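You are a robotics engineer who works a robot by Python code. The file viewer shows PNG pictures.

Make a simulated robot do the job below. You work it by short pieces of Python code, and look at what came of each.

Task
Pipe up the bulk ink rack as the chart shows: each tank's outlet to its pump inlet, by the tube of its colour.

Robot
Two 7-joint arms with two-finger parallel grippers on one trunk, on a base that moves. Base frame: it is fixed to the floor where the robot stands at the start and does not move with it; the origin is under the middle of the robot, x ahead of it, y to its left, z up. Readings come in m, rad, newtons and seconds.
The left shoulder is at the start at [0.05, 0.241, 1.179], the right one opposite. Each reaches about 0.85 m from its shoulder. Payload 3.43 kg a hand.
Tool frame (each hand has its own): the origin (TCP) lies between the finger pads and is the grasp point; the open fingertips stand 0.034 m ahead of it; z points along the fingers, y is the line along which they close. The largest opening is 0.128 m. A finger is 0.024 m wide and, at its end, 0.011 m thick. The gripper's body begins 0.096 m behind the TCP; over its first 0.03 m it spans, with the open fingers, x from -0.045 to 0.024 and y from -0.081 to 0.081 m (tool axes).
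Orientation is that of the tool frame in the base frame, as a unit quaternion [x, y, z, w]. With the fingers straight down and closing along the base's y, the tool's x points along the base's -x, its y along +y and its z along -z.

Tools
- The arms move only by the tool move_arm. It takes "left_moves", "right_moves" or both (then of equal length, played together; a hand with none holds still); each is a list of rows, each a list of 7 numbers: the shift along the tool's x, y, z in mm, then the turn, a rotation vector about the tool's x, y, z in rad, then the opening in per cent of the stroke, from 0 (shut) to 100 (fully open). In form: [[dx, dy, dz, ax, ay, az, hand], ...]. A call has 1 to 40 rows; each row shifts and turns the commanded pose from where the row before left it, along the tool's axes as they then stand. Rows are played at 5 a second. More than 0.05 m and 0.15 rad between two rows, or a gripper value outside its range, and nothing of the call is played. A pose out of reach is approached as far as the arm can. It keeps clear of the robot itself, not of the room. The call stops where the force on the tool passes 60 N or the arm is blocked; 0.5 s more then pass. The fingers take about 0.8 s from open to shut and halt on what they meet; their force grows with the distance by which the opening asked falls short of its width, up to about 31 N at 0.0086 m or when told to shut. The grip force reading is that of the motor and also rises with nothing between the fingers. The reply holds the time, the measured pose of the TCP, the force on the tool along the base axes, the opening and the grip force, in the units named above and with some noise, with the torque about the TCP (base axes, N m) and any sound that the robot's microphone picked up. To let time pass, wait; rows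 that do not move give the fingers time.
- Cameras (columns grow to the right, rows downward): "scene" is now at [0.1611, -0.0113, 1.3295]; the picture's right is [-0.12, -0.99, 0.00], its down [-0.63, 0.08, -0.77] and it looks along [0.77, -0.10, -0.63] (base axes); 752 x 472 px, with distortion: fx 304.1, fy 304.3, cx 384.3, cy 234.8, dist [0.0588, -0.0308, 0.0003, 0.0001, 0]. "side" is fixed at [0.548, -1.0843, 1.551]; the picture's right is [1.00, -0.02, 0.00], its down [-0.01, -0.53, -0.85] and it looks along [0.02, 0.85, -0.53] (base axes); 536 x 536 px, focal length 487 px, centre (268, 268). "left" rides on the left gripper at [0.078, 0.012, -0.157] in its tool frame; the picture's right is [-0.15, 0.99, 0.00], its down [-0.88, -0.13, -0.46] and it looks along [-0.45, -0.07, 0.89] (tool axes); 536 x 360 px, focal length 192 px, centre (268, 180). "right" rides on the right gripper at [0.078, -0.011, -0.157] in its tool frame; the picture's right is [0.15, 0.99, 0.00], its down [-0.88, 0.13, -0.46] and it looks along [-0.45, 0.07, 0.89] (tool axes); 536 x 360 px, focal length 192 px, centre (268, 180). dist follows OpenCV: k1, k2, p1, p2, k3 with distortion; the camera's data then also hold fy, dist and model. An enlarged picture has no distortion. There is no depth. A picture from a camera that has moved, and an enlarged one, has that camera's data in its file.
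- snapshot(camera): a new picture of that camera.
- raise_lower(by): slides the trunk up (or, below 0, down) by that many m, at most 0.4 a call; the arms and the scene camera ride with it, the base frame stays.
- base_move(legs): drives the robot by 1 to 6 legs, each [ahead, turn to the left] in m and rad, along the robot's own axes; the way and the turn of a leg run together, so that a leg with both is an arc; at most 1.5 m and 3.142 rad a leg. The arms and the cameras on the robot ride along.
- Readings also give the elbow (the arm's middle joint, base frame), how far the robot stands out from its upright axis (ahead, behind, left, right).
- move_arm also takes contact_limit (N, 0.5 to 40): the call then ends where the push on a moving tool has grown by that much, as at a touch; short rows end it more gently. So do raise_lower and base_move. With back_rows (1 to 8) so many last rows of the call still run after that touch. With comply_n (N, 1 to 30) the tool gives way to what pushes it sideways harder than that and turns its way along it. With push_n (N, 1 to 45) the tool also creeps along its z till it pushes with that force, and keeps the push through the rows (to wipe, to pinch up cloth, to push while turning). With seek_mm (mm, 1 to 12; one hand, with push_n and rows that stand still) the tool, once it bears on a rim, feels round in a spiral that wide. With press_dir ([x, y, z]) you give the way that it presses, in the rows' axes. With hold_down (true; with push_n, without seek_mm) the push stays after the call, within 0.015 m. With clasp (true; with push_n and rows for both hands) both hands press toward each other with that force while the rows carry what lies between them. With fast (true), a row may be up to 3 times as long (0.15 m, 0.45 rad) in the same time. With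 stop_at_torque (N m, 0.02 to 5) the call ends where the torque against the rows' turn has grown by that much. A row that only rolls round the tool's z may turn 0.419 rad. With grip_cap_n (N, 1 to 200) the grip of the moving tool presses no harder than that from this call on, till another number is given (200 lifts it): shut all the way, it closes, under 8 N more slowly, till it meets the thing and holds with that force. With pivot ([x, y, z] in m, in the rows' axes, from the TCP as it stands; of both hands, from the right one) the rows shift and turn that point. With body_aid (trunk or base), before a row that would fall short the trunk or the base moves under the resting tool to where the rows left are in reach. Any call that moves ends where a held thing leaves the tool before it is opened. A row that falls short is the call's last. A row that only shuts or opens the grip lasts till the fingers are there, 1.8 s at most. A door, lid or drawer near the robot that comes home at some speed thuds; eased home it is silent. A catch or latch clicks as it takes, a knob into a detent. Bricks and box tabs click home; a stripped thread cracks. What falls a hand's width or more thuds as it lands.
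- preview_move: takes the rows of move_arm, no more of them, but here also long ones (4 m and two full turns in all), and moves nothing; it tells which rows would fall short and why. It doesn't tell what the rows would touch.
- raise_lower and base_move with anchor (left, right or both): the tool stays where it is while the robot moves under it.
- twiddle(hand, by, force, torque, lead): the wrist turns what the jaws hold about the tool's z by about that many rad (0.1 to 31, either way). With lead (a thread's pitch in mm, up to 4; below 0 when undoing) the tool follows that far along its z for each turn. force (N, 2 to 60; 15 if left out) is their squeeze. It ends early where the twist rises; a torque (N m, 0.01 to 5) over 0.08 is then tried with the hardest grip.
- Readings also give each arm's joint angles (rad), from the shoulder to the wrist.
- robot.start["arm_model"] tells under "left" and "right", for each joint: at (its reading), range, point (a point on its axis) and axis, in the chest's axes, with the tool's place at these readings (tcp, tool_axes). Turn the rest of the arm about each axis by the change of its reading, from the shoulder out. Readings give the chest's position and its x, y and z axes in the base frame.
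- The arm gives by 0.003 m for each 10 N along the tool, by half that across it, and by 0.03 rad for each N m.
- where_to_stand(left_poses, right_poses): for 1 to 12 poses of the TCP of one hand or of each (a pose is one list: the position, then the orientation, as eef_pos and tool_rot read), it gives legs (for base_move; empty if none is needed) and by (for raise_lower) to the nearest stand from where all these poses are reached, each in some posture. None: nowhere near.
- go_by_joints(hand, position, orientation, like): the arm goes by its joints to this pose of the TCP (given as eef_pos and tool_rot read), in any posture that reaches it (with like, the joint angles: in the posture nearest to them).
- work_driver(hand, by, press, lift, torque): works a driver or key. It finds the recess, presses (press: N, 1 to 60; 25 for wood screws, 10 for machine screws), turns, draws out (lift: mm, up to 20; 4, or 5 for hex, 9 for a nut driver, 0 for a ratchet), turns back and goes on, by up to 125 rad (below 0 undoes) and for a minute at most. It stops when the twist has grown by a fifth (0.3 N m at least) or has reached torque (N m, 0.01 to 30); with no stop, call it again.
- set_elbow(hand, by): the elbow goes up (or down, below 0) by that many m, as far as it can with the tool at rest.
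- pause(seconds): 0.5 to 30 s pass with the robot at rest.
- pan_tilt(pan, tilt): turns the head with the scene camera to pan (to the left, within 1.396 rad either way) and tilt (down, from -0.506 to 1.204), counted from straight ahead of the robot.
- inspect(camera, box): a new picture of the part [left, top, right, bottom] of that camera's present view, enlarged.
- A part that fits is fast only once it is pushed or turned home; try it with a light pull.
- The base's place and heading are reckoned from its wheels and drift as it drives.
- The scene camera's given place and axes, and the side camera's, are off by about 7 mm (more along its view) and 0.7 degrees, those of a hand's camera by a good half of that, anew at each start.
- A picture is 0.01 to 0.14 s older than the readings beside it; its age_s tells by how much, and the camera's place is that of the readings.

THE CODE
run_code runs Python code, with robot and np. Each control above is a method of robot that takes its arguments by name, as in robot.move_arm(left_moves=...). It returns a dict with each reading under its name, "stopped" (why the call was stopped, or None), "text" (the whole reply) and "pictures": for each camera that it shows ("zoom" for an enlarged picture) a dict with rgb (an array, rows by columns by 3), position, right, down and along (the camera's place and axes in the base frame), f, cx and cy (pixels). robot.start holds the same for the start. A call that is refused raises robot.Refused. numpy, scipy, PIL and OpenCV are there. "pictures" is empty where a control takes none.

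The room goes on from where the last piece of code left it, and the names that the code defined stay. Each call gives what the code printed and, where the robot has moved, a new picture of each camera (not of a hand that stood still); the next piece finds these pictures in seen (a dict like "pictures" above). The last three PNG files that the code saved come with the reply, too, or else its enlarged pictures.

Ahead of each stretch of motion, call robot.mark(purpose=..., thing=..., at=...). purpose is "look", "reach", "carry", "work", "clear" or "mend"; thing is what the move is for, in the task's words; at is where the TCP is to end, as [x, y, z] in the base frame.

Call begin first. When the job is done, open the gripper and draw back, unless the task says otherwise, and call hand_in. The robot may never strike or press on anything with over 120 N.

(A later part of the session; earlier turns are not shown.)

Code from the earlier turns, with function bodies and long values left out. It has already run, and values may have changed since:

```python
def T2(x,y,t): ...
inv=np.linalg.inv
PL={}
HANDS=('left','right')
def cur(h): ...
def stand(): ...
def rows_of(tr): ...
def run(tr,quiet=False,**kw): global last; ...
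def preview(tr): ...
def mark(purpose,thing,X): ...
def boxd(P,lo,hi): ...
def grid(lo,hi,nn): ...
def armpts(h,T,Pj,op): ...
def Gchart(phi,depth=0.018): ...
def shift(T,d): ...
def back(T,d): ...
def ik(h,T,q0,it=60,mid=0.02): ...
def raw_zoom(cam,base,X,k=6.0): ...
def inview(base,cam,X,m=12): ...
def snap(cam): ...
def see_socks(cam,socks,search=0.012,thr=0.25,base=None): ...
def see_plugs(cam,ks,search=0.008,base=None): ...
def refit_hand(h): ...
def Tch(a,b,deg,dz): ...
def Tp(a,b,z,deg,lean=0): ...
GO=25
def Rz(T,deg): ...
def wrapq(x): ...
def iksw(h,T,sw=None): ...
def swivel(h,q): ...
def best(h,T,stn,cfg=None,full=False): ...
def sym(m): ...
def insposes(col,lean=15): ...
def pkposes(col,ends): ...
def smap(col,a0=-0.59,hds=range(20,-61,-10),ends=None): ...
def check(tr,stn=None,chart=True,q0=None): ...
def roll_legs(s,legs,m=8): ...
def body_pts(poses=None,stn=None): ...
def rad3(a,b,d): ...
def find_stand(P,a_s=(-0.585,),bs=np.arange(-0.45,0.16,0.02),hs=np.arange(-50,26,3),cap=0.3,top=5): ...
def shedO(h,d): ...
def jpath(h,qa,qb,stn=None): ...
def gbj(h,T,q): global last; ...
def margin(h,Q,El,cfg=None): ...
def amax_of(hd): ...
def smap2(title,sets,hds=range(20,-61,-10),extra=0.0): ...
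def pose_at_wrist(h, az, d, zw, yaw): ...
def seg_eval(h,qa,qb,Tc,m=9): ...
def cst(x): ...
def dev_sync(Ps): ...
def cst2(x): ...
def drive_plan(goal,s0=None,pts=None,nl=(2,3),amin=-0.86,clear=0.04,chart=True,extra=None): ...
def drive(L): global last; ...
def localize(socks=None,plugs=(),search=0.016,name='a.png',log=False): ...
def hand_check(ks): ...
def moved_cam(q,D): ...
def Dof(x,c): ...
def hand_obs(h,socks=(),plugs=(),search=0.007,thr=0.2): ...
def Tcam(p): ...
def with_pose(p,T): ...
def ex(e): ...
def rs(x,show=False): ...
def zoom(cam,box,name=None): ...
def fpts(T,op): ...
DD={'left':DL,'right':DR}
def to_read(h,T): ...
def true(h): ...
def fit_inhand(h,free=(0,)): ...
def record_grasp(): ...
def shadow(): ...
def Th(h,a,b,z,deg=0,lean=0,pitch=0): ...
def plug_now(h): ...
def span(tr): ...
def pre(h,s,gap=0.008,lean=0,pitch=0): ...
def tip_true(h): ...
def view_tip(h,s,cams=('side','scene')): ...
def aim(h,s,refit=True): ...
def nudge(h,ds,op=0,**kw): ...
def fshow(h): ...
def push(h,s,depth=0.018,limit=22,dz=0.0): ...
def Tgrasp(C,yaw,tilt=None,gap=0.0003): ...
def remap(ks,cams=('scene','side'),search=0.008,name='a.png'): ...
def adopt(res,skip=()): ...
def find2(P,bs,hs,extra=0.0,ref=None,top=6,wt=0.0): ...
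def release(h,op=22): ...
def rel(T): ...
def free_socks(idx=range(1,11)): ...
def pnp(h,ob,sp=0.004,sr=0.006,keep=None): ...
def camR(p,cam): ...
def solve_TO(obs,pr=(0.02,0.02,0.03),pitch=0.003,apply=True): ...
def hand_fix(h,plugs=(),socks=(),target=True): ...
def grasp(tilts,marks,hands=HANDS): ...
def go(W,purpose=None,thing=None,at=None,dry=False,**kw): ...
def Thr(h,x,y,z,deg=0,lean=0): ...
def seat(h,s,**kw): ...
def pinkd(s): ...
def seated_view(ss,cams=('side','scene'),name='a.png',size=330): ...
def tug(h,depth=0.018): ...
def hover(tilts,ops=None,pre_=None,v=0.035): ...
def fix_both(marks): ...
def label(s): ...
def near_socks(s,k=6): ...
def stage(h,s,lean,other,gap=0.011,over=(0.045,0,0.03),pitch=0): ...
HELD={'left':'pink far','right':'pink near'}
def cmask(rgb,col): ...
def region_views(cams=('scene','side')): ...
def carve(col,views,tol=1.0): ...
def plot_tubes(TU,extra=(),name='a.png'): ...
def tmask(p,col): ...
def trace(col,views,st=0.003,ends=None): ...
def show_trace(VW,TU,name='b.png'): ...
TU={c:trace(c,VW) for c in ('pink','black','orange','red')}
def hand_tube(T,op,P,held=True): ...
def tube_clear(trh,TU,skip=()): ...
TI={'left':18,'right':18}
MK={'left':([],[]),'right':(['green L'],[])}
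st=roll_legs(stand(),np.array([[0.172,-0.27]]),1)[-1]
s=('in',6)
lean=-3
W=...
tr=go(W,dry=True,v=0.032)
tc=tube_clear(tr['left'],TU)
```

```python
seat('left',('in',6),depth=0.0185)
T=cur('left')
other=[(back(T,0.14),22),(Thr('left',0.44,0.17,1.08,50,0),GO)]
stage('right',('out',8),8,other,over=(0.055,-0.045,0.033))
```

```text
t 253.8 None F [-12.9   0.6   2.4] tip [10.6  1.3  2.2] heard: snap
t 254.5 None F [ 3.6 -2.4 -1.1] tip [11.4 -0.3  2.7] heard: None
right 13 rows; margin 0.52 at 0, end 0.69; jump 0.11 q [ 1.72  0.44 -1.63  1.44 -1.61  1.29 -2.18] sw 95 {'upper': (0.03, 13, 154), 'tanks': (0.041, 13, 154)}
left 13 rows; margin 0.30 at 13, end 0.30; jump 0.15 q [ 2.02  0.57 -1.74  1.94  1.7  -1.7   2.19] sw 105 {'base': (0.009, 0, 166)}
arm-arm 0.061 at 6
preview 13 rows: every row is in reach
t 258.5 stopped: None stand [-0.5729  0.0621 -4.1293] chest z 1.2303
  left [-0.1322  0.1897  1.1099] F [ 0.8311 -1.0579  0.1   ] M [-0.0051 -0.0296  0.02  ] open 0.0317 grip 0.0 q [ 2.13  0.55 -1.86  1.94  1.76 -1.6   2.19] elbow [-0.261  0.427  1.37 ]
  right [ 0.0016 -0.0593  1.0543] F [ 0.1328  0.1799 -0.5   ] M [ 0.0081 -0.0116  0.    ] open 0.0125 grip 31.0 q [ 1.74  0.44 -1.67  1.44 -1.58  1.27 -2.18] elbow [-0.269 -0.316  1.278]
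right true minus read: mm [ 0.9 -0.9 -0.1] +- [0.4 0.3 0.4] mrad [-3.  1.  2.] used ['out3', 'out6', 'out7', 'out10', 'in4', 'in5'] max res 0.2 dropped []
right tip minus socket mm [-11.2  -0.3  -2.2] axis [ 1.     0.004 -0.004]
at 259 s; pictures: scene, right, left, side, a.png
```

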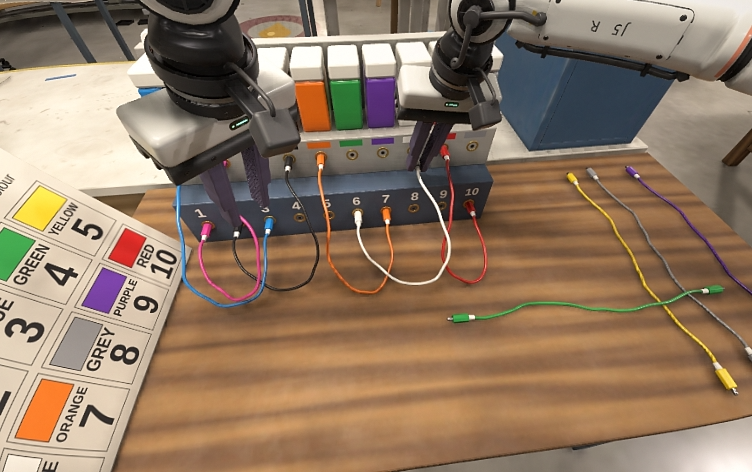

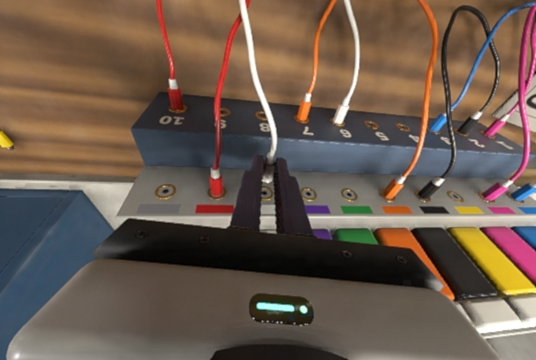

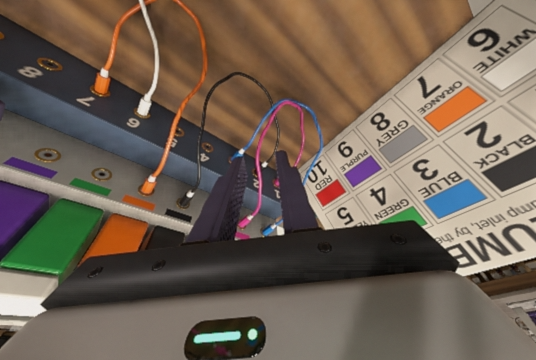

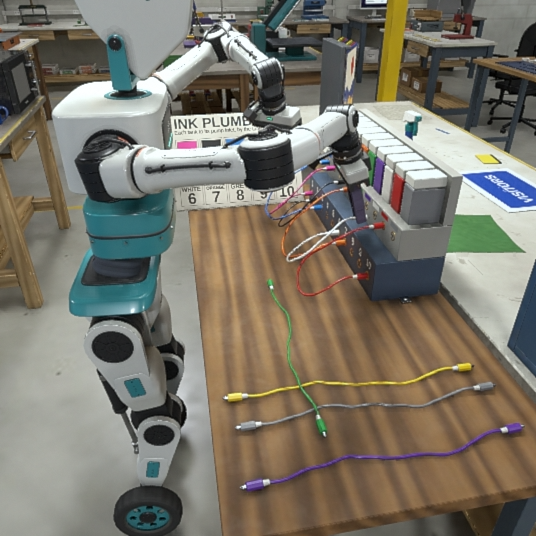

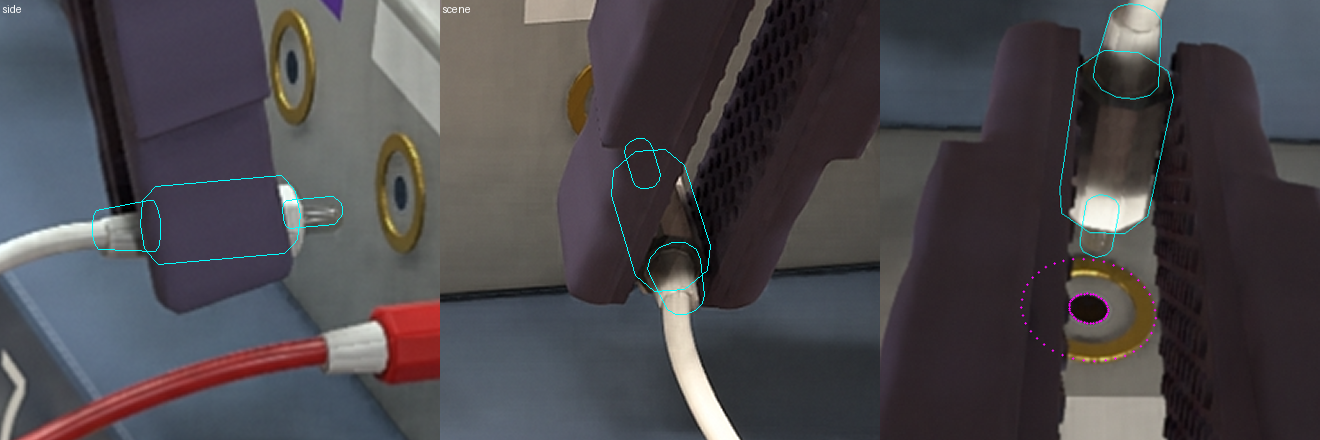

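```python
seat('right',('out',8),depth=0.0185)
res=remap(['green L','green R','yellow near','yellow far','grey near','grey far','purple near','purple far'])
GL=Tgrasp(*PL['green L'],tilt=np.radians(18)); GRr=Tgrasp(*PL['green R'],tilt=np.radians(18))
print({k:(PL[k][0].round(3).tolist(),round(np.degrees(PL[k][1]))) for k in PL})
for hd in (-45,-35,-25,-15,-5,5,15):
    row=[]
    for b in (0.05,0,-0.05,-0.1,-0.15,-0.2,-0.25,-0.3):
        m=max((min(best('left',GL,rad3(a,b,hd)),best('right',GRr,rad3(a,b,hd))),round(a,2)) for a in (min(amax_of(np.radians(hd)),-0.57)-e for e in (0.003,0.05,0.1)))
        row.append('%5.2f@%.2f'%m)
    print(hd,' '.join(row))
```

```text
t 260.7 None F [-18.3  -1.2   3.3] tip [10.1 -0.6  0.5] heard: snap
t 261.5 None F [ 2.9 -0.4  3.1] tip [9.8 0.  1.2] heard: None
green L [('scene', [0.3, 0.1], np.float64(-0.7)), ('side', [0.4, -0.3], np.float64(-1.0))]
green R [('scene', [0.0, 0.0], np.float64(0.4)), ('side', [0.2, 0.1], np.float64(0.3))]
yellow near [('scene', [-0.0, -0.1], np.float64(-1.1)), ('side', [-0.0, -0.0], np.float64(0.1))]
yellow far [('scene', [0.1, 0.2], np.float64(0.8)), ('side', [-0.1, -0.2], np.float64(-0.2))]
grey near [('side', [-0.2, 0.3], np.float64(0.7))]
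grey far [('scene', [0.5, -0.2], np.float64(0.5)), ('side', [-0.2, 0.1], np.float64(-0.1))]
purple near [('side', [0.1, 0.2], np.float64(0.3))]
purple far [('scene', [0.3, 0.1], np.float64(0.7)), ('side', [-0.3, 0.1], np.float64(-0.1))]
{'purple near': ([-0.344, -0.631, 0.886], 183), 'purple far': ([0.101, -0.607, 0.886], 3), 'grey near': ([-0.338, -0.519, 0.886], 181), 'grey far': ([0.108, -0.511, 0.886], 0), 'yellow near': ([-0.351, -0.45, 0.886], 178), 'yellow far': ([0.095, -0.456, 0.886], -1), 'green L': ([-0.219, -0.097, 0.886], 89), 'green R': ([-0.216, -0.544, 0.886], -89)}
-45 -1.00@-0.64 -1.00@-0.64  0.10@-0.64  0.14@-0.64  0.11@-0.64  0.05@-0.64 -0.03@-0.64 -0.13@-0.64
-35  0.11@-0.63  0.16@-0.63  0.19@-0.63  0.19@-0.63  0.17@-0.63  0.12@-0.63  0.02@-0.63 -0.01@-0.68
-25  0.04@-0.66  0.08@-0.62  0.11@-0.62  0.13@-0.62  0.11@-0.62  0.08@-0.62  0.11@-0.71  0.14@-0.71
-15  0.03@-0.64  0.11@-0.69  0.12@-0.69  0.09@-0.69  0.08@-0.69  0.07@-0.69  0.12@-0.69  0.19@-0.69
-5 -1.00@-0.57  0.00@-0.62  0.13@-0.67  0.12@-0.67  0.13@-0.67  0.13@-0.67  0.14@-0.67  0.20@-0.67
5 -1.00@-0.57 -1.00@-0.57 -0.04@-0.62  0.07@-0.62  0.21@-0.67  0.22@-0.67  0.25@-0.67  0.29@-0.67
15 -1.00@-0.60 -1.00@-0.60 -1.00@-0.60 -0.06@-0.60  0.10@-0.60  0.20@-0.64  0.28@-0.64  0.37@-0.69
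at 262 s; pictures: scene, right, side, a.png
```

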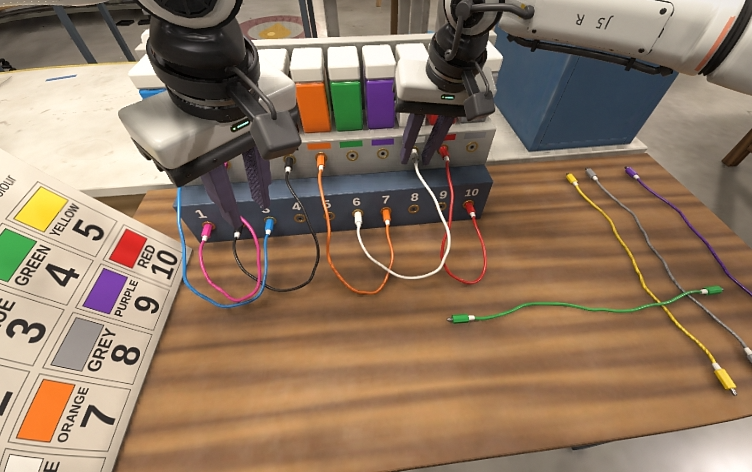

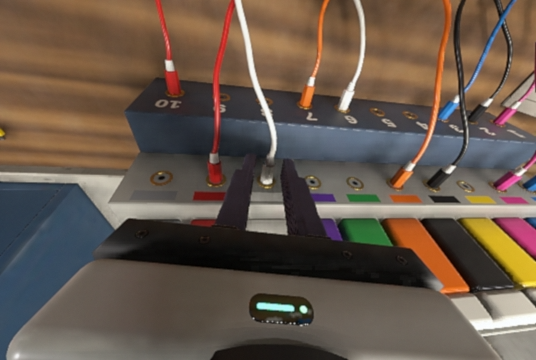

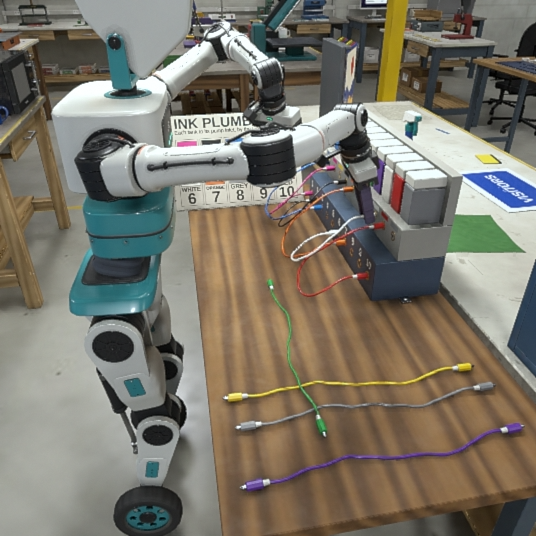

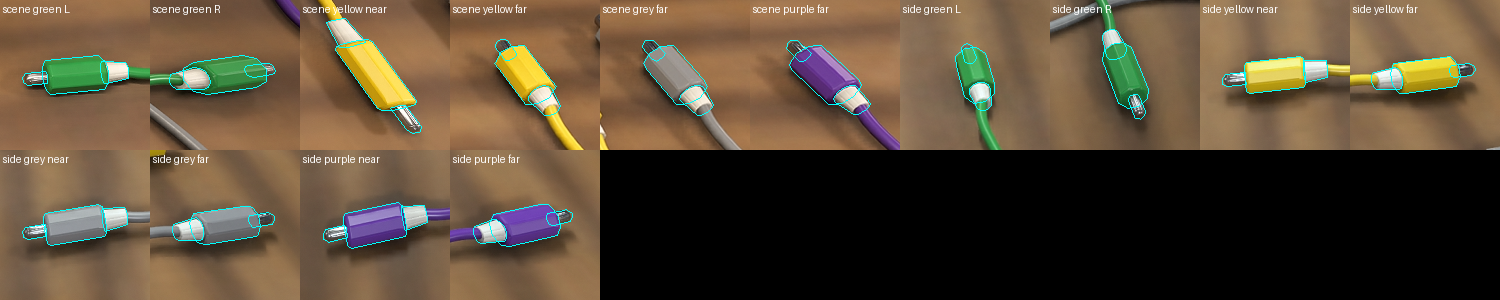

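```python
adopt(res)
T=cur('right')
W={'right':[(back(T,0.06),22),(Thr('right',0.49,-0.15,1.09,-25,4),GO),(Thr('right',0.45,-0.17,1.08,-50,0),GO)]}
go(W,'clear','white tube plug')
for g in [(-0.635,0.02,-35),(-0.635,-0.02,-35),(-0.635,-0.06,-35),(-0.68,-0.15,5),(-0.68,-0.2,10)]:
    st=rad3(*g); r1=best('left',GL,st,full=True); r2=best('right',GRr,st,full=True); print(g,round(r1[0],2),r1[1].round(2),round(r2[0],2),r2[1].round(2)); drive_plan(st)
```

```text
right 12 rows; margin 0.28 at 10, end 0.31; jump 0.19 q [ 2.01  0.56 -1.75  1.9  -1.46  1.69 -0.98] sw 105 {'base': (0.048, 0, 174), 'upper': (0.012, 0, 158), 'tanks': (0.023, 0, 158)}
preview 12 rows: every row is in reach
t 265.1 stopped: None stand [-0.5729  0.0621 -4.1293] chest z 1.2257
  left [-0.1319  0.1893  1.1098] F [-0.9038  0.0556  0.7   ] M [-0.0081  0.0116 -0.01  ] open 0.0317 grip 0.1 q [ 2.13  0.55 -1.86  1.94  1.76 -1.6   2.18] elbow [-0.263  0.428  1.37 ]
  right [-0.1454 -0.1298  1.1099] F [-0.0772  0.7239  0.3   ] M [-0.0064  0.0214 -0.01  ] open 0.0324 grip 0.2 q [ 2.03  0.55 -1.76  1.9  -1.44  1.69 -0.98] elbow [-0.305 -0.345  1.345]
(-0.635, 0.02, -35) 0.12 [ 1.49  0.39 -1.74  1.62  1.57 -1.68 -2.88] 0.23 [ 1.18  0.14 -0.9   0.77 -2.59  1.62 -1.76]
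legs [[-0.238, -0.13], [0.19, -0.408]] cost 3.6 clear 0.149 a -0.81 -0.573 b 0.02 0.09 hd [-35.  -4.]
(-0.635, -0.02, -35) 0.15 [ 1.49  0.52 -1.75  1.77  1.55 -1.67 -2.85] 0.33 [ 1.2   0.18 -1.09  0.92 -2.43  1.65 -1.6 ]
legs [[-0.187, 0.069], [-0.033, -0.497], [0.185, -0.111]] cost 4.7 clear 0.149 a -0.79 -0.573 b -0.02 0.08 hd [-35.  -0.]
(-0.635, -0.06, -35) 0.17 [ 1.57  0.63 -1.86  1.91  1.57 -1.6  -2.83] 0.41 [ 1.34  0.22 -1.45  1.03 -2.11  1.58 -1.38]
legs [[-0.232, 0.114], [-0.027, -0.623], [0.236, -0.031]] cost 5.3 clear 0.149 a -0.83 -0.573 b -0.06 0.07 hd [-35.   2.]
(-0.68, -0.15, 5) 0.22 [ 1.38 -0.04 -1.61  1.23  1.28 -1.78  2.76] 0.54 [ 1.7   1.11 -2.02  1.81 -1.82  1.45 -0.76]
  rejected [[-0.09, 1.17], [-0.29, -0.3], [0.16, -0.71]] 6.9 0.025
legs [[-0.28, -0.897], [0.427, -0.317], [-0.072, 1.374]] cost 8.4 clear 0.149 a -0.81 -0.573 b -0.19 0.2 hd [-74.   5.]
(-0.68, -0.2, 10) 0.25 [ 1.43 -0.02 -1.67  1.27  1.33 -1.72  2.68] 0.5 [ 1.73  1.14 -2.06  1.92 -1.81  1.48 -0.6 ]
  rejected [[-0.11, 1.32], [-0.32, -0.29], [0.14, -0.79]] 7.3 0.03
legs [[-0.251, -1.029], [0.46, -0.278], [-0.076, 1.554]] cost 8.9 clear 0.149 a -0.77 -0.573 b -0.24 0.19 hd [-79.  10.]
at 265 s; pictures: scene, right, side
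```

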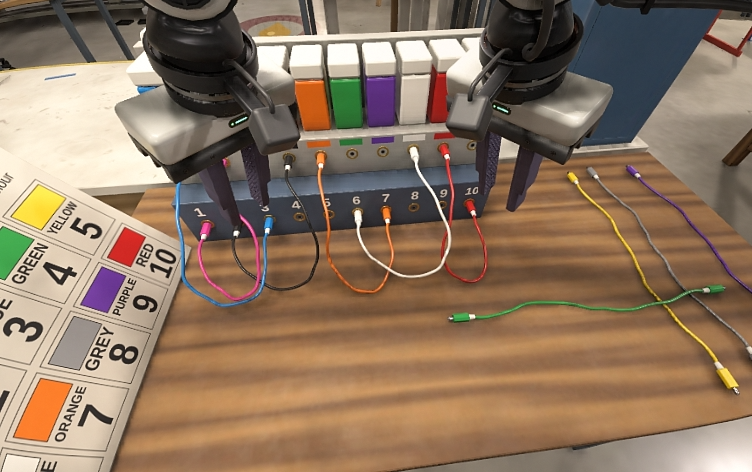

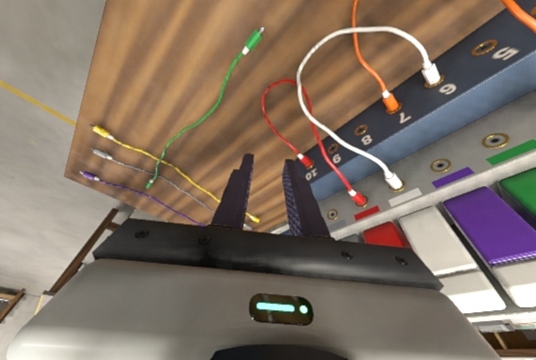

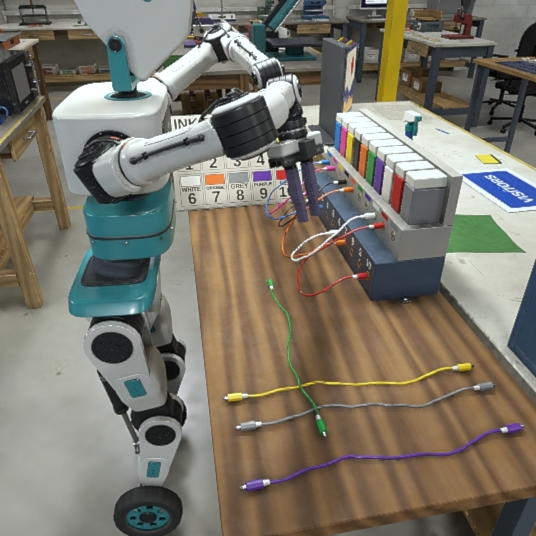

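```python
for tl in (18,23):
  GL=Tgrasp(*PL['purple far'],tilt=np.radians(tl)); GRr=Tgrasp(*PL['purple near'],tilt=np.radians(18))
  print('tilt',tl)
  for hd in (-45,-40,-35,-30,-25):
    row=[]
    for b in (-0.34,-0.38,-0.42,-0.46,-0.50):
        st=rad3(amax_of(np.radians(hd))-0.003,b,hd); row.append('%5.2f/%5.2f'%(best('left',GL,st),best('right',GRr,st)))
    print(hd,'%.3f'%st[0],' '.join(row))
st=rad3(-0.628,-0.43,-35); print(best('left',GL,st,full=True),best('right',GRr,st,full=True)); L=drive_plan(st)
```

```text
tilt 18
-45 -0.635 -0.08/ 0.24  0.21/ 0.18  0.37/ 0.11  0.48/ 0.03  0.57/-0.06
-40 -0.632 -1.00/ 0.35  0.03/ 0.30  0.25/ 0.23  0.39/ 0.15  0.50/ 0.05
-35 -0.628 -1.00/ 0.48 -1.00/ 0.42  0.11/ 0.34  0.29/ 0.26  0.42/ 0.17
-30 -0.623 -1.00/ 0.56 -1.00/ 0.52 -0.15/ 0.46  0.18/ 0.37  0.33/ 0.28
-25 -0.615 -1.00/ 0.54 -1.00/ 0.55 -1.00/ 0.57  0.02/ 0.48  0.23/ 0.39
tilt 23
-45 -0.635  0.11/ 0.24  0.31/ 0.18  0.45/ 0.11  0.55/ 0.03  0.64/-0.06
-40 -0.632 -1.00/ 0.35  0.18/ 0.30  0.35/ 0.23  0.47/ 0.15  0.57/ 0.05
-35 -0.628 -1.00/ 0.48 -0.01/ 0.42  0.24/ 0.34  0.39/ 0.26  0.50/ 0.17
-30 -0.623 -1.00/ 0.56 -1.00/ 0.52  0.10/ 0.46  0.29/ 0.37  0.42/ 0.28
-25 -0.615 -1.00/ 0.54 -1.00/ 0.55 -1.00/ 0.57  0.18/ 0.48  0.33/ 0.39
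(np.float64(0.28027190795516066), array([ 1.1054,  0.2355, -0.7695,  0.8504,  0.438 , -1.5009,  1.0194]), np.float64(45.0)) (np.float64(0.329970324647445), array([ 1.4309,  0.06  , -1.6877,  1.4829, -1.4821,  1.6615,  0.7668]), np.float64(90.0))
legs [[-0.231, -1.103], [0.455, -0.565], [0.199, 1.129]] cost 8.6 clear 0.095 a -0.75 -0.573 b -0.43 0.19 hd [-100.   -4.]
at 265 s; pictures: none, as the robot has not moved
```

```python
st=rad3(-0.63,-0.46,-35); L=drive_plan(st)
mark('reach','purple tube',GL[:3,3])
drive(L)
ob=localize(free_socks(range(6,11)),list(PL.keys()),search=0.025)
```

```text
legs [[-0.214, -1.154], [0.477, -0.543], [0.199, 1.158]] cost 8.7 clear 0.080 a -0.73 -0.573 b -0.46 0.18 hd [-101.   -4.]
t 274.1 stopped: None stand [ -0.6259  -0.4596 -33.1211] chest z 1.2279
  left [-0.1762 -0.5606  1.1101] F [-0.3298 -0.1457 -0.8   ] M [0.0051 0.0296 0.    ] open 0.0317 grip 0.0 
  right [-0.3395 -0.8331  1.1083] F [0.0213 0.7068 0.8   ] M [-0.0313 -0.0047  0.01  ] open 0.0324 grip 0.1 
rack shift mm [ -2.2 -10.6] deg -0.78 pitch 0.0026 n 5 max res 0.4 dropped ['purple far', 'grey far']
stand [ -0.6175  -0.4575 -32.3386]
at 274 s; pictures: scene, right, left, side, a.png
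```

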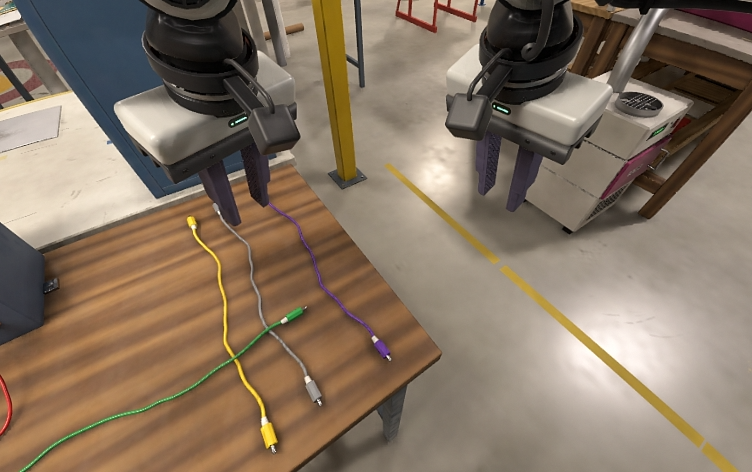

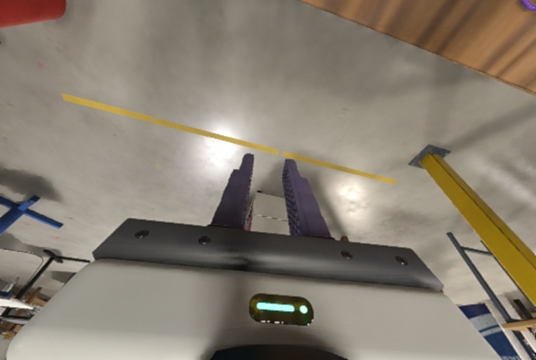

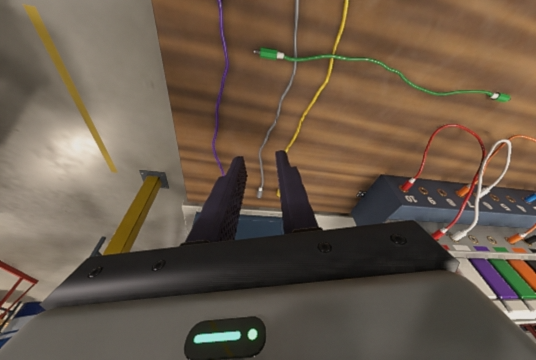

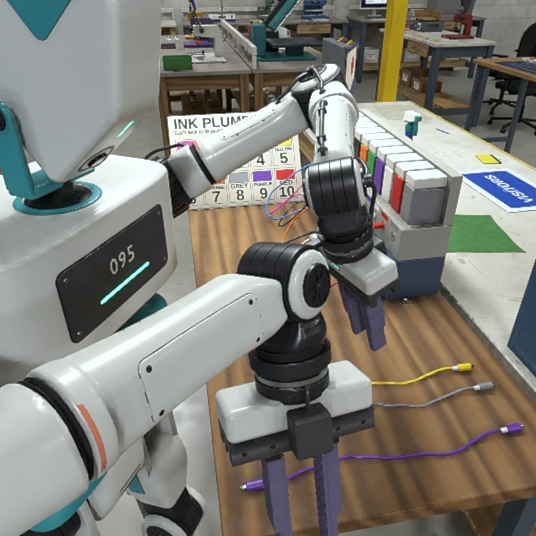

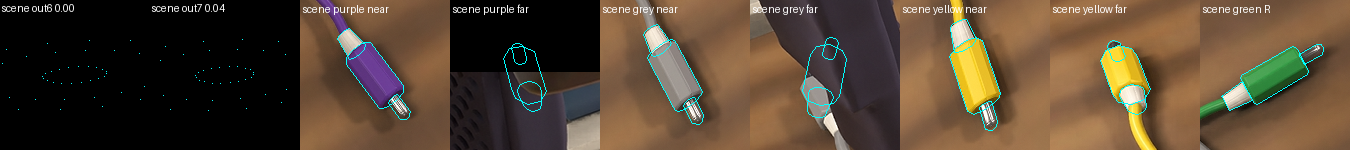

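```python
HELD.update(left='purple far',right='purple near'); TI={'left':20,'right':18}
MK={'left':(['yellow far','grey far'],[]),'right':(['grey near','yellow near','green R'],[])}
DD['left']=np.eye(4);DD['right']=np.eye(4)
hover(TI)
fix_both(MK)
```

```text
left 17 rows; margin 0.33 at 17, end 0.33; jump 0.10 q [ 1.62  0.35 -1.95  0.93  1.49 -1.18  1.25] sw 110 {}
right 17 rows; margin 0.29 at 1, end 0.30; jump 0.15 q [ 1.71  0.03 -1.92  1.6  -1.18  1.43  0.84] sw 110 {}
arm-arm 0.017 at 5
Traceback (most recent call last):
  File "code141", line 4, in <module>
    hover(TI)
    ~~~~~^^^^
  File "code97", line 6, in hover
    go(W,'reach',HELD['left'].split()[0]+' tube',GR['left'][:3,3],v=v)
    ~~^^^^^^^^^^^^^^^^^^^^^^^^^^^^^^^^^^^^^^^^^^^^^^^^^^^^^^^^^^^^^^^^
  File "code90", line 8, in go
    if float(txt.split('arm-arm ')[1].split()[0])<0.025: raise RuntimeError('arms too close')
                                                         ^^^^^^^^^^^^^^^^^^^^^^^^^^^^^^^^^^^^
RuntimeError: arms too close
at 274 s; pictures: none, as the robot has not moved
```

```python
pre_={'left':Tp(-0.04,-0.57,1.04,11),'right':Tp(-0.36,-0.78,1.05,-118)}
hover(TI,pre_=pre_)
fix_both(MK)
```

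```text
left 17 rows; margin 0.33 at 17, end 0.33; jump 0.09 q [ 1.62  0.35 -1.95  0.93  1.49 -1.18  1.25] sw 110 {}
right 17 rows; margin 0.29 at 6, end 0.30; jump 0.15 q [ 1.71  0.03 -1.92  1.6  -1.18  1.43  0.84] sw 110 {}
arm-arm 0.048 at 2
preview 17 rows: every row is in reach
t 278.0 stopped: None stand [ -0.6174  -0.4575 -32.3386] chest z 1.2322
  left [ 0.0867 -0.6071  0.9408] F [-0.2764 -0.4622 -0.1   ] M [ 0.0296 -0.0047  0.02  ] open 0.0317 grip 0.1 q [ 1.61  0.35 -1.95  0.91  1.49 -1.18  1.25] elbow [-0.145 -0.364  1.237]
  right [-0.3304 -0.6304  0.9424] F [-1.1809 -0.419  -0.3   ] M [ 0.0134 -0.0427  0.    ] open 0.0324 grip 0.0 q [ 1.74  0.02 -1.97  1.59 -1.14  1.39  0.82] elbow [-0.438 -0.844  1.277]
left true minus read: mm [ 1.9 -2.6 -1.1] +- [0.8 0.5 0.9] mrad [-0. -0.  2.] used ['yellow far', 'grey far', 'purple far'] max res 1.5 dropped []
   purple far seen minus map mm [-0.  -0.1  0. ] deg -0.2
right true minus read: mm [ 3.2 -0.8 -0. ] +- [0.7 0.4 0.8] mrad [ 1. -0. -0.] used ['grey near', 'yellow near', 'purple near'] max res 0.2 dropped []
   purple near seen minus map mm [0. 0. 0.] deg -0.4
at 278 s; pictures: scene, right, left, side, a.png
```

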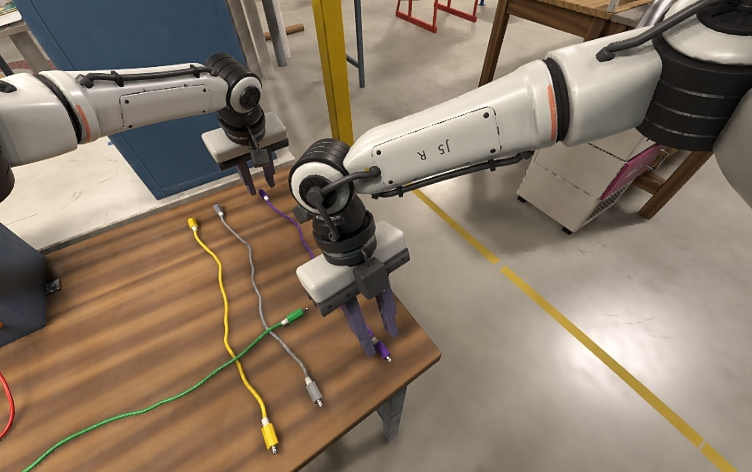

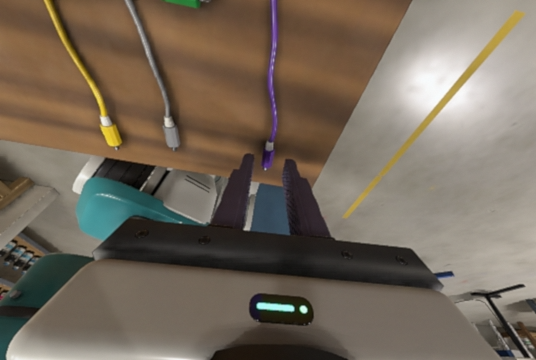

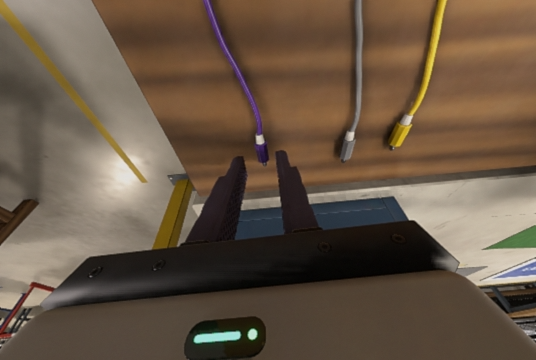

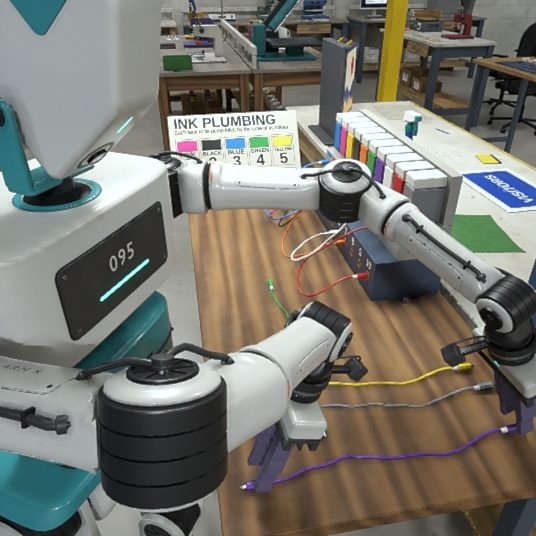

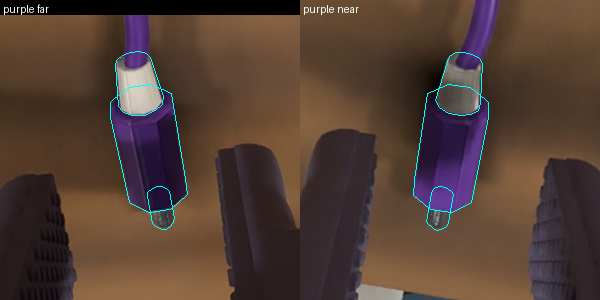

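```python
MK['right']=(['grey near','yellow near'],[])
grasp(TI,MK)
R=find2(insposes('purple',12),np.arange(-0.34,-0.12,0.03),[0,5,10,15,20],top=14)
```

```text
left true minus read: mm [ 0.5 -3.6 -0.1] +- [1.3 0.9 1.4] mrad [ 0.  0. -1.] used ['yellow far', 'grey far'] max res 0.1 dropped []
   plug seen minus map [-0.4 -0.6  0. ]
   left wanted minus true mm [ 0.8  0.6 -0.9]
right true minus read: mm [ 2.9 -1.2  0.8] +- [1.5 0.9 1.7] mrad [ 2.  0. -0.] used ['grey near', 'yellow near'] max res 0.3 dropped []
   plug seen minus map [0.  0.2 0. ]
   right wanted minus true mm [-0.4  1.8 -1.6]
left true minus read: mm [ 0.1 -2.5  0.3] +- [1.3 0.9 1.4] mrad [ 1.  0. -1.] used ['yellow far', 'grey far'] max res 0.2 dropped []
left in hand: along 0.4 side 0.0 up 0.0 mm, yaw 0.0 pitch 0.0 deg C [-4.7  0.  33.9]
   left opening 0.0128 grip 31.2 F [0.6, 0.4, 3.1] INH [-4.6  0.  33.6] front margin mm 5.9
right true minus read: mm [ 2.7 -0.7  1.7] +- [1.5 0.9 1.7] mrad [ 2.  0. -1.] used ['grey near', 'yellow near'] max res 0.2 dropped []
right in hand: along 0.3 side 0.0 up 0.0 mm, yaw 0.0 pitch 0.0 deg C [-4.9  0.  33.8]
   right opening 0.0127 grip 30.9 F [0.1, -1.7, 2.7] INH [-4.8  0.  33.7] front margin mm 6.1
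[(0.64, -0.57, -0.13, 5), (0.59, -0.57, -0.16, 5), (0.56, -0.57, -0.13, 0), (0.51, -0.583, -0.16, 10), (0.51, -0.583, -0.19, 10), (0.51, -0.583, -0.22, 10), (0.5, -0.57, -0.19, 5), (0.49, -0.583, -0.13, 10), (0.47, -0.57, -0.16, 0), (0.42, -0.583, -0.25, 10), (0.4, -0.57, -0.22, 5), (0.37, -0.57, -0.19, 0), (0.35, -0.594, -0.19, 15), (0.34, -0.594, -0.16, 15)]
at 282 s; pictures: scene, right, left, side, a.png
```

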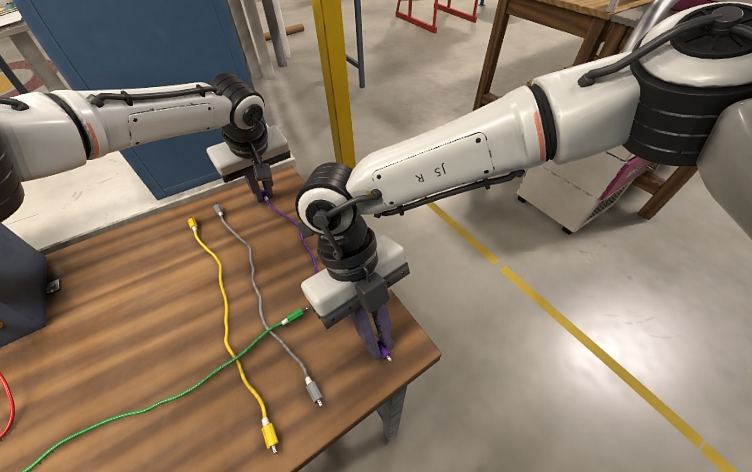

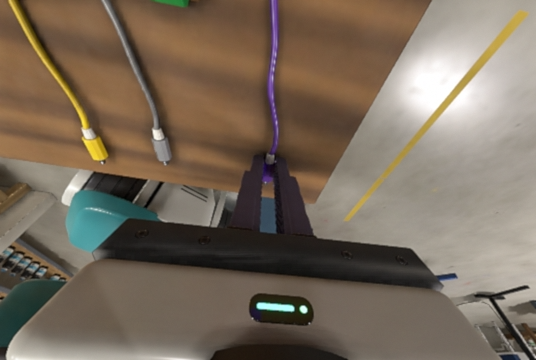

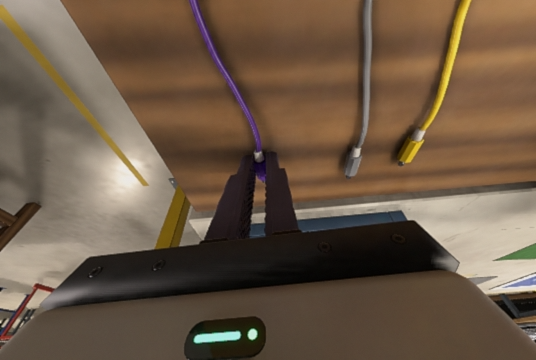

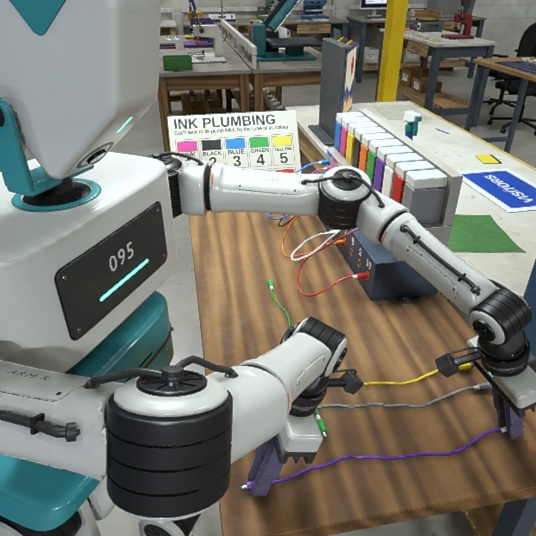

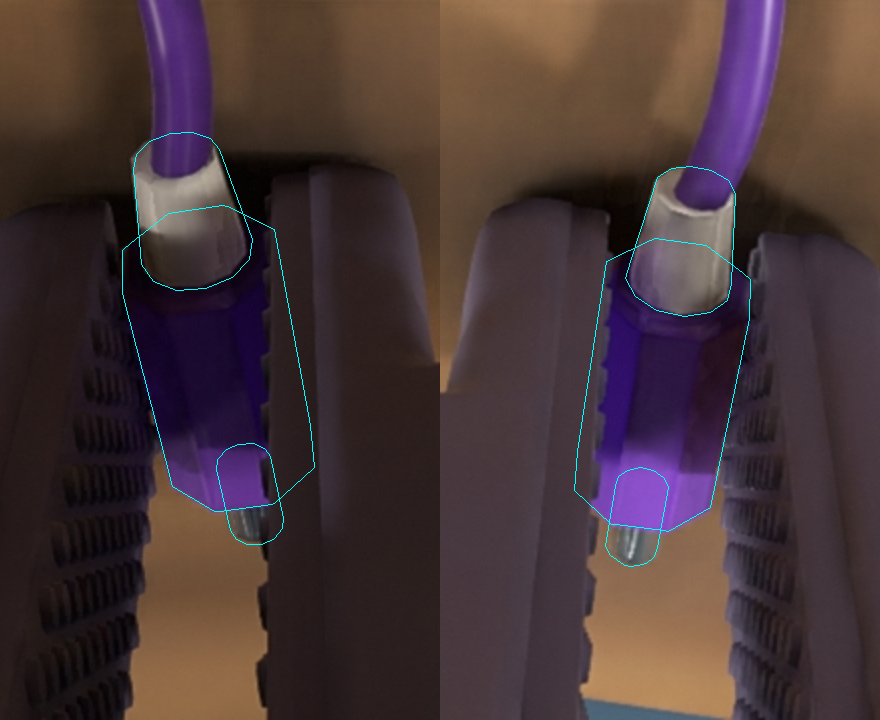

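```python
for k in ('purple far','purple near'): PL.pop(k)
W={'left':[(shift(cur('left'),[-0.012,0,0.05]),0),(Th('left',0.045,-0.612,1.01,-4),0),(Th('left',-0.04,-0.60,1.06,-15),0),(Thr('left',0.46,0.15,1.09,0,-8),0)],
   'right':[(shift(cur('right'),[0.004,-0.008,0.05]),0),(Th('right',-0.33,-0.715,1.0,-135),0),(Th('right',-0.305,-0.785,1.05,-88),0),(Thr('right',0.45,-0.08,1.09,-8,8),0)]}
go(W,'carry','purple tube')
GL=Tgrasp(*PL['green L'],tilt=np.radians(18)); GRr=Tgrasp(*PL['green R'],tilt=np.radians(18))
for g in [(-0.587,-0.22,10),(-0.59,-0.19,12),(-0.595,-0.17,14),(-0.59,-0.24,12)]:
    st=rad3(*g); print(g,[round(best(h,T,st),2) for h,T in insposes('purple',14)]); drive_plan(st)
    for d in (0.05,0.09):
        s2=roll_legs(st,np.array([[-d,0.05]]),1)[-1]; r=best('left',GL,s2,full=True); print('    green pick',s2.round(2),round(r[0],2),r[1].round(2)[-1] if r[1] is not None else None,round(best('right',GRr,s2),2))
```

```text
left 22 rows; margin 0.32 at 0, end 0.40; jump 0.09 q [ 2.26  0.8  -1.99  2.1   1.74 -1.19  1.27] sw 110 {}
right 22 rows; margin 0.29 at 0, end 0.47; jump 0.14 q [ 2.13  0.58 -1.81  2.03 -1.43  1.3  -1.55] sw 110 {}
arm-arm 0.063 at 10
boot to boot max 0.402 at 0, end 0.227
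preview 22 rows: every row is in reach
t 287.2 stopped: None stand [ -0.6174  -0.4575 -32.3386] chest z 1.2321
  left [-0.1601 -0.5646  1.117 ] F [ 0.1659 -0.229  -0.8   ] M [ 0.0067 -0.0213  0.    ] open 0.0128 grip 30.9 q [ 2.04  0.85 -1.73  2.11  1.64 -1.34  1.29] elbow [-0.163 -0.2    1.328]
  right [-0.2951 -0.7591  1.1178] F [ 0.4821 -0.7859 -0.4   ] M [-0.0229 -0.0166  0.03  ] open 0.0127 grip 30.9 q [ 1.97  0.6  -1.63  2.04 -1.51  1.44 -1.52] elbow [-0.578 -0.955  1.336]
(-0.587, -0.22, 10) [np.float64(0.49), np.float64(0.54)]
legs [[-0.305, -0.169], [-0.0, 0.946], [0.278, -0.039]] cost 6.4 clear 0.164 a -0.86 -0.587 b -0.46 -0.22 hd [-42.  12.]
    green pick [-0.64 -0.23  0.22] 0.24 2.76 0.36
    green pick [-0.68 -0.24  0.22] 0.3 2.64 0.49
(-0.59, -0.19, 12) [np.float64(0.44), np.float64(0.69)]
legs [[-0.318, -0.272], [-0.0, 1.086], [0.277, -0.04]] cost 6.7 clear 0.133 a -0.86 -0.59 b -0.46 -0.19 hd [-48.  14.]
    green pick [-0.64 -0.2   0.26] 0.21 2.73 0.35
    green pick [-0.68 -0.21  0.26] 0.18 2.57 0.44
(-0.595, -0.17, 14) [np.float64(0.36), np.float64(0.76)]
legs [[-0.328, -0.336], [-0.0, 1.168], [0.274, -0.023]] cost 6.9 clear 0.116 a -0.86 -0.595 b -0.46 -0.17 hd [-52.  15.]
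    green pick [-0.64 -0.18  0.29] 0.11 2.67 0.35
    green pick [-0.68 -0.19  0.29] 0.06 2.52 0.45
(-0.59, -0.24, 12) [np.float64(0.42), np.float64(0.53)]
legs [[-0.291, -0.045], [0.0, 0.81], [0.276, 0.009]] cost 6.0 clear 0.180 a -0.86 -0.59 b -0.46 -0.24 hd [-35.  12.]
    green pick [-0.64 -0.25  0.26] 0.28 2.71 0.34
    green pick [-0.68 -0.26  0.26] 0.31 2.58 0.49
at 287 s; pictures: scene, right, left, side
```

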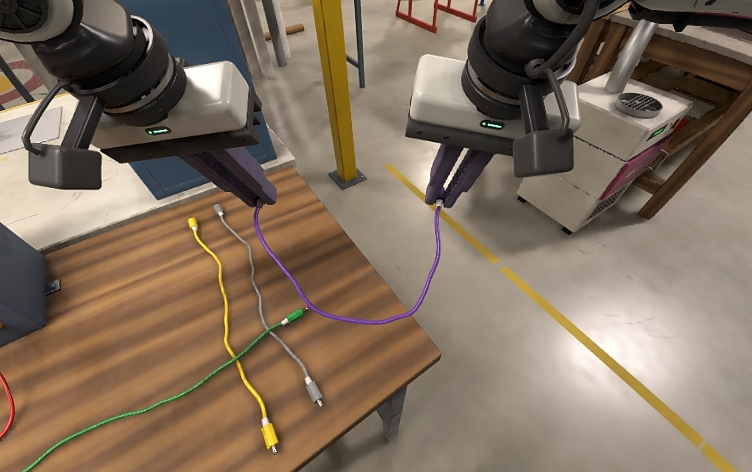

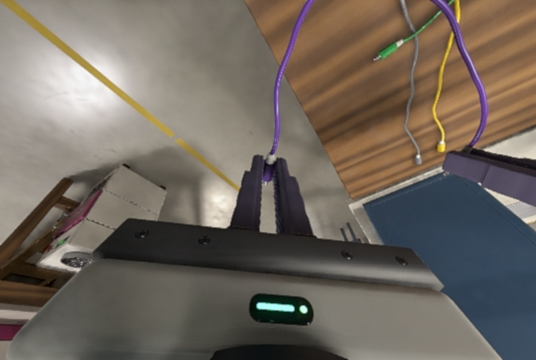

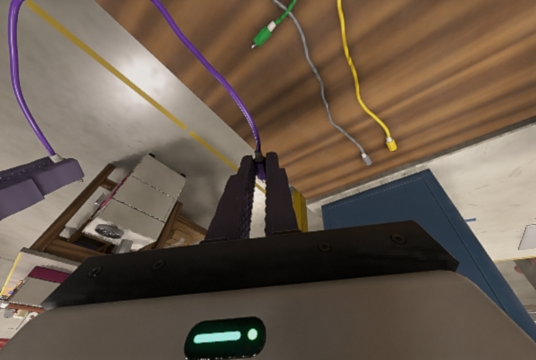

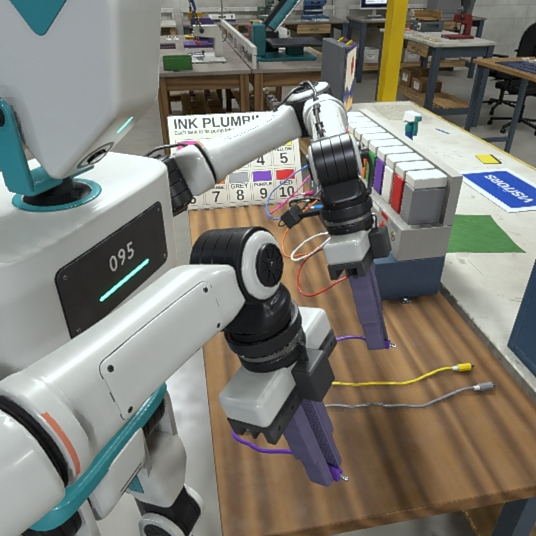

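```python
g=rad3(-0.59,-0.205,10); L=drive_plan(g)
mark('carry','purple tube',(T2(*g)@inv(T2(*stand()))@cur('left'))[:3,3])
drive(L)
ob=localize(free_socks(range(1,11)),['green L','green R','yellow near','yellow far','grey far'],search=0.02,name=None)
for h in HANDS:
    ob,_=hand_obs(h,free_socks(range(3,11))); DD[h]=pnp(h,ob) if len(ob)>=2 else np.eye(4)
VW=region_views(('scene','side','right','left')); TU={c:trace(c,VW) for c in ('pink','blue','black','orange','white','red')}
show_trace(VW,TU); plot_tubes(TU)
print(plug_now('left').round(3),plug_now('right').round(3))
s=('in',9)
for lean in (5,10,15,20,25):
    print(lean,[tube_clear([(pre('right',s,g,lean),o)],TU) for g,o in((0.011,0),(-0.01,0),(-0.01,22))],round(best('right',pre('right',s,-0.01,lean),stand()),2))
```

```text
legs [[-0.315, -0.248], [-0.0, 1.025], [0.275, -0.038]] cost 6.6 clear 0.140 a -0.86 -0.59 b -0.46 -0.21 hd [-47.  12.]
t 293.6 stopped: None stand [-0.5897 -0.2017 10.9198] chest z 1.2326
  left [-0.1829  0.0332  1.1164] F [ 0.1975 -0.0316 -0.4   ] M [-0.0032 -0.0197 -0.01  ] open 0.0128 grip 31.2 
  right [-0.1494 -0.2011  1.1189] F [-0.7386 -0.1858 -1.1   ] M [ 0.0134 -0.0427 -0.01  ] open 0.0127 grip 30.7 
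rack shift mm [-3.4  9.5] deg 0.64 pitch 0.0009 n 10 max res 0.4 dropped []
stand [-0.5886 -0.2046 10.2807]
left true minus read: mm [ 0.7  0.4 -0.3] +- [1.  1.4 1.2] mrad [-0.  0. -0.] used ['in4', 'in5', 'in8', 'in9', 'out10'] max res 0.5 dropped []
right true minus read: mm [ 1.2 -0.4 -0.9] +- [1.3 0.5 1.1] mrad [-2.  0.  0.] used ['in4', 'in5', 'in8', 'in9', 'out3', 'out6', 'out7', 'out10'] max res 0.3 dropped []
pink length 0.168 a min -0.042 z min 0.931
blue length 0.021 a min -0.017 z min 0.948
black length 0.207 a min -0.041 z min 0.931
orange length 0.426 a min -0.159 z min 0.887
white length 0.406 a min -0.153 z min 0.914
red length 0.411 a min -0.158 z min 0.884
[-0.163  0.024  1.087] [-0.134 -0.204  1.089]
5 [{'white': (7, 0), 'red': (-15, 0)}, {'white': (13, 0), 'red': (-15, 0)}, {'white': (6, 0), 'red': (-15, 0)}] 0.48
10 [{'white': (12, 0), 'red': (-10, 0)}, {'white': (19, 0), 'red': (-12, 0)}, {'white': (12, 0), 'red': (-15, 0)}] 0.55
15 [{'white': (17, 0), 'red': (-5, 0)}, {'white': (24, 0), 'red': (-6, 0)}, {'white': (17, 0), 'red': (-13, 0)}] 0.61
20 [{'white': (22, 0), 'red': (1, 0)}, {'white': (30, 0), 'red': (1, 0)}, {'white': (23, 0), 'red': (-6, 0)}] 0.68
25 [{'white': (26, 0), 'red': (8, 0)}, {'red': (7, 0)}, {'white': (28, 0), 'red': (0, 0)}] 0.73
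at 294 s; pictures: scene, right, left, side, b.png, a.png
```

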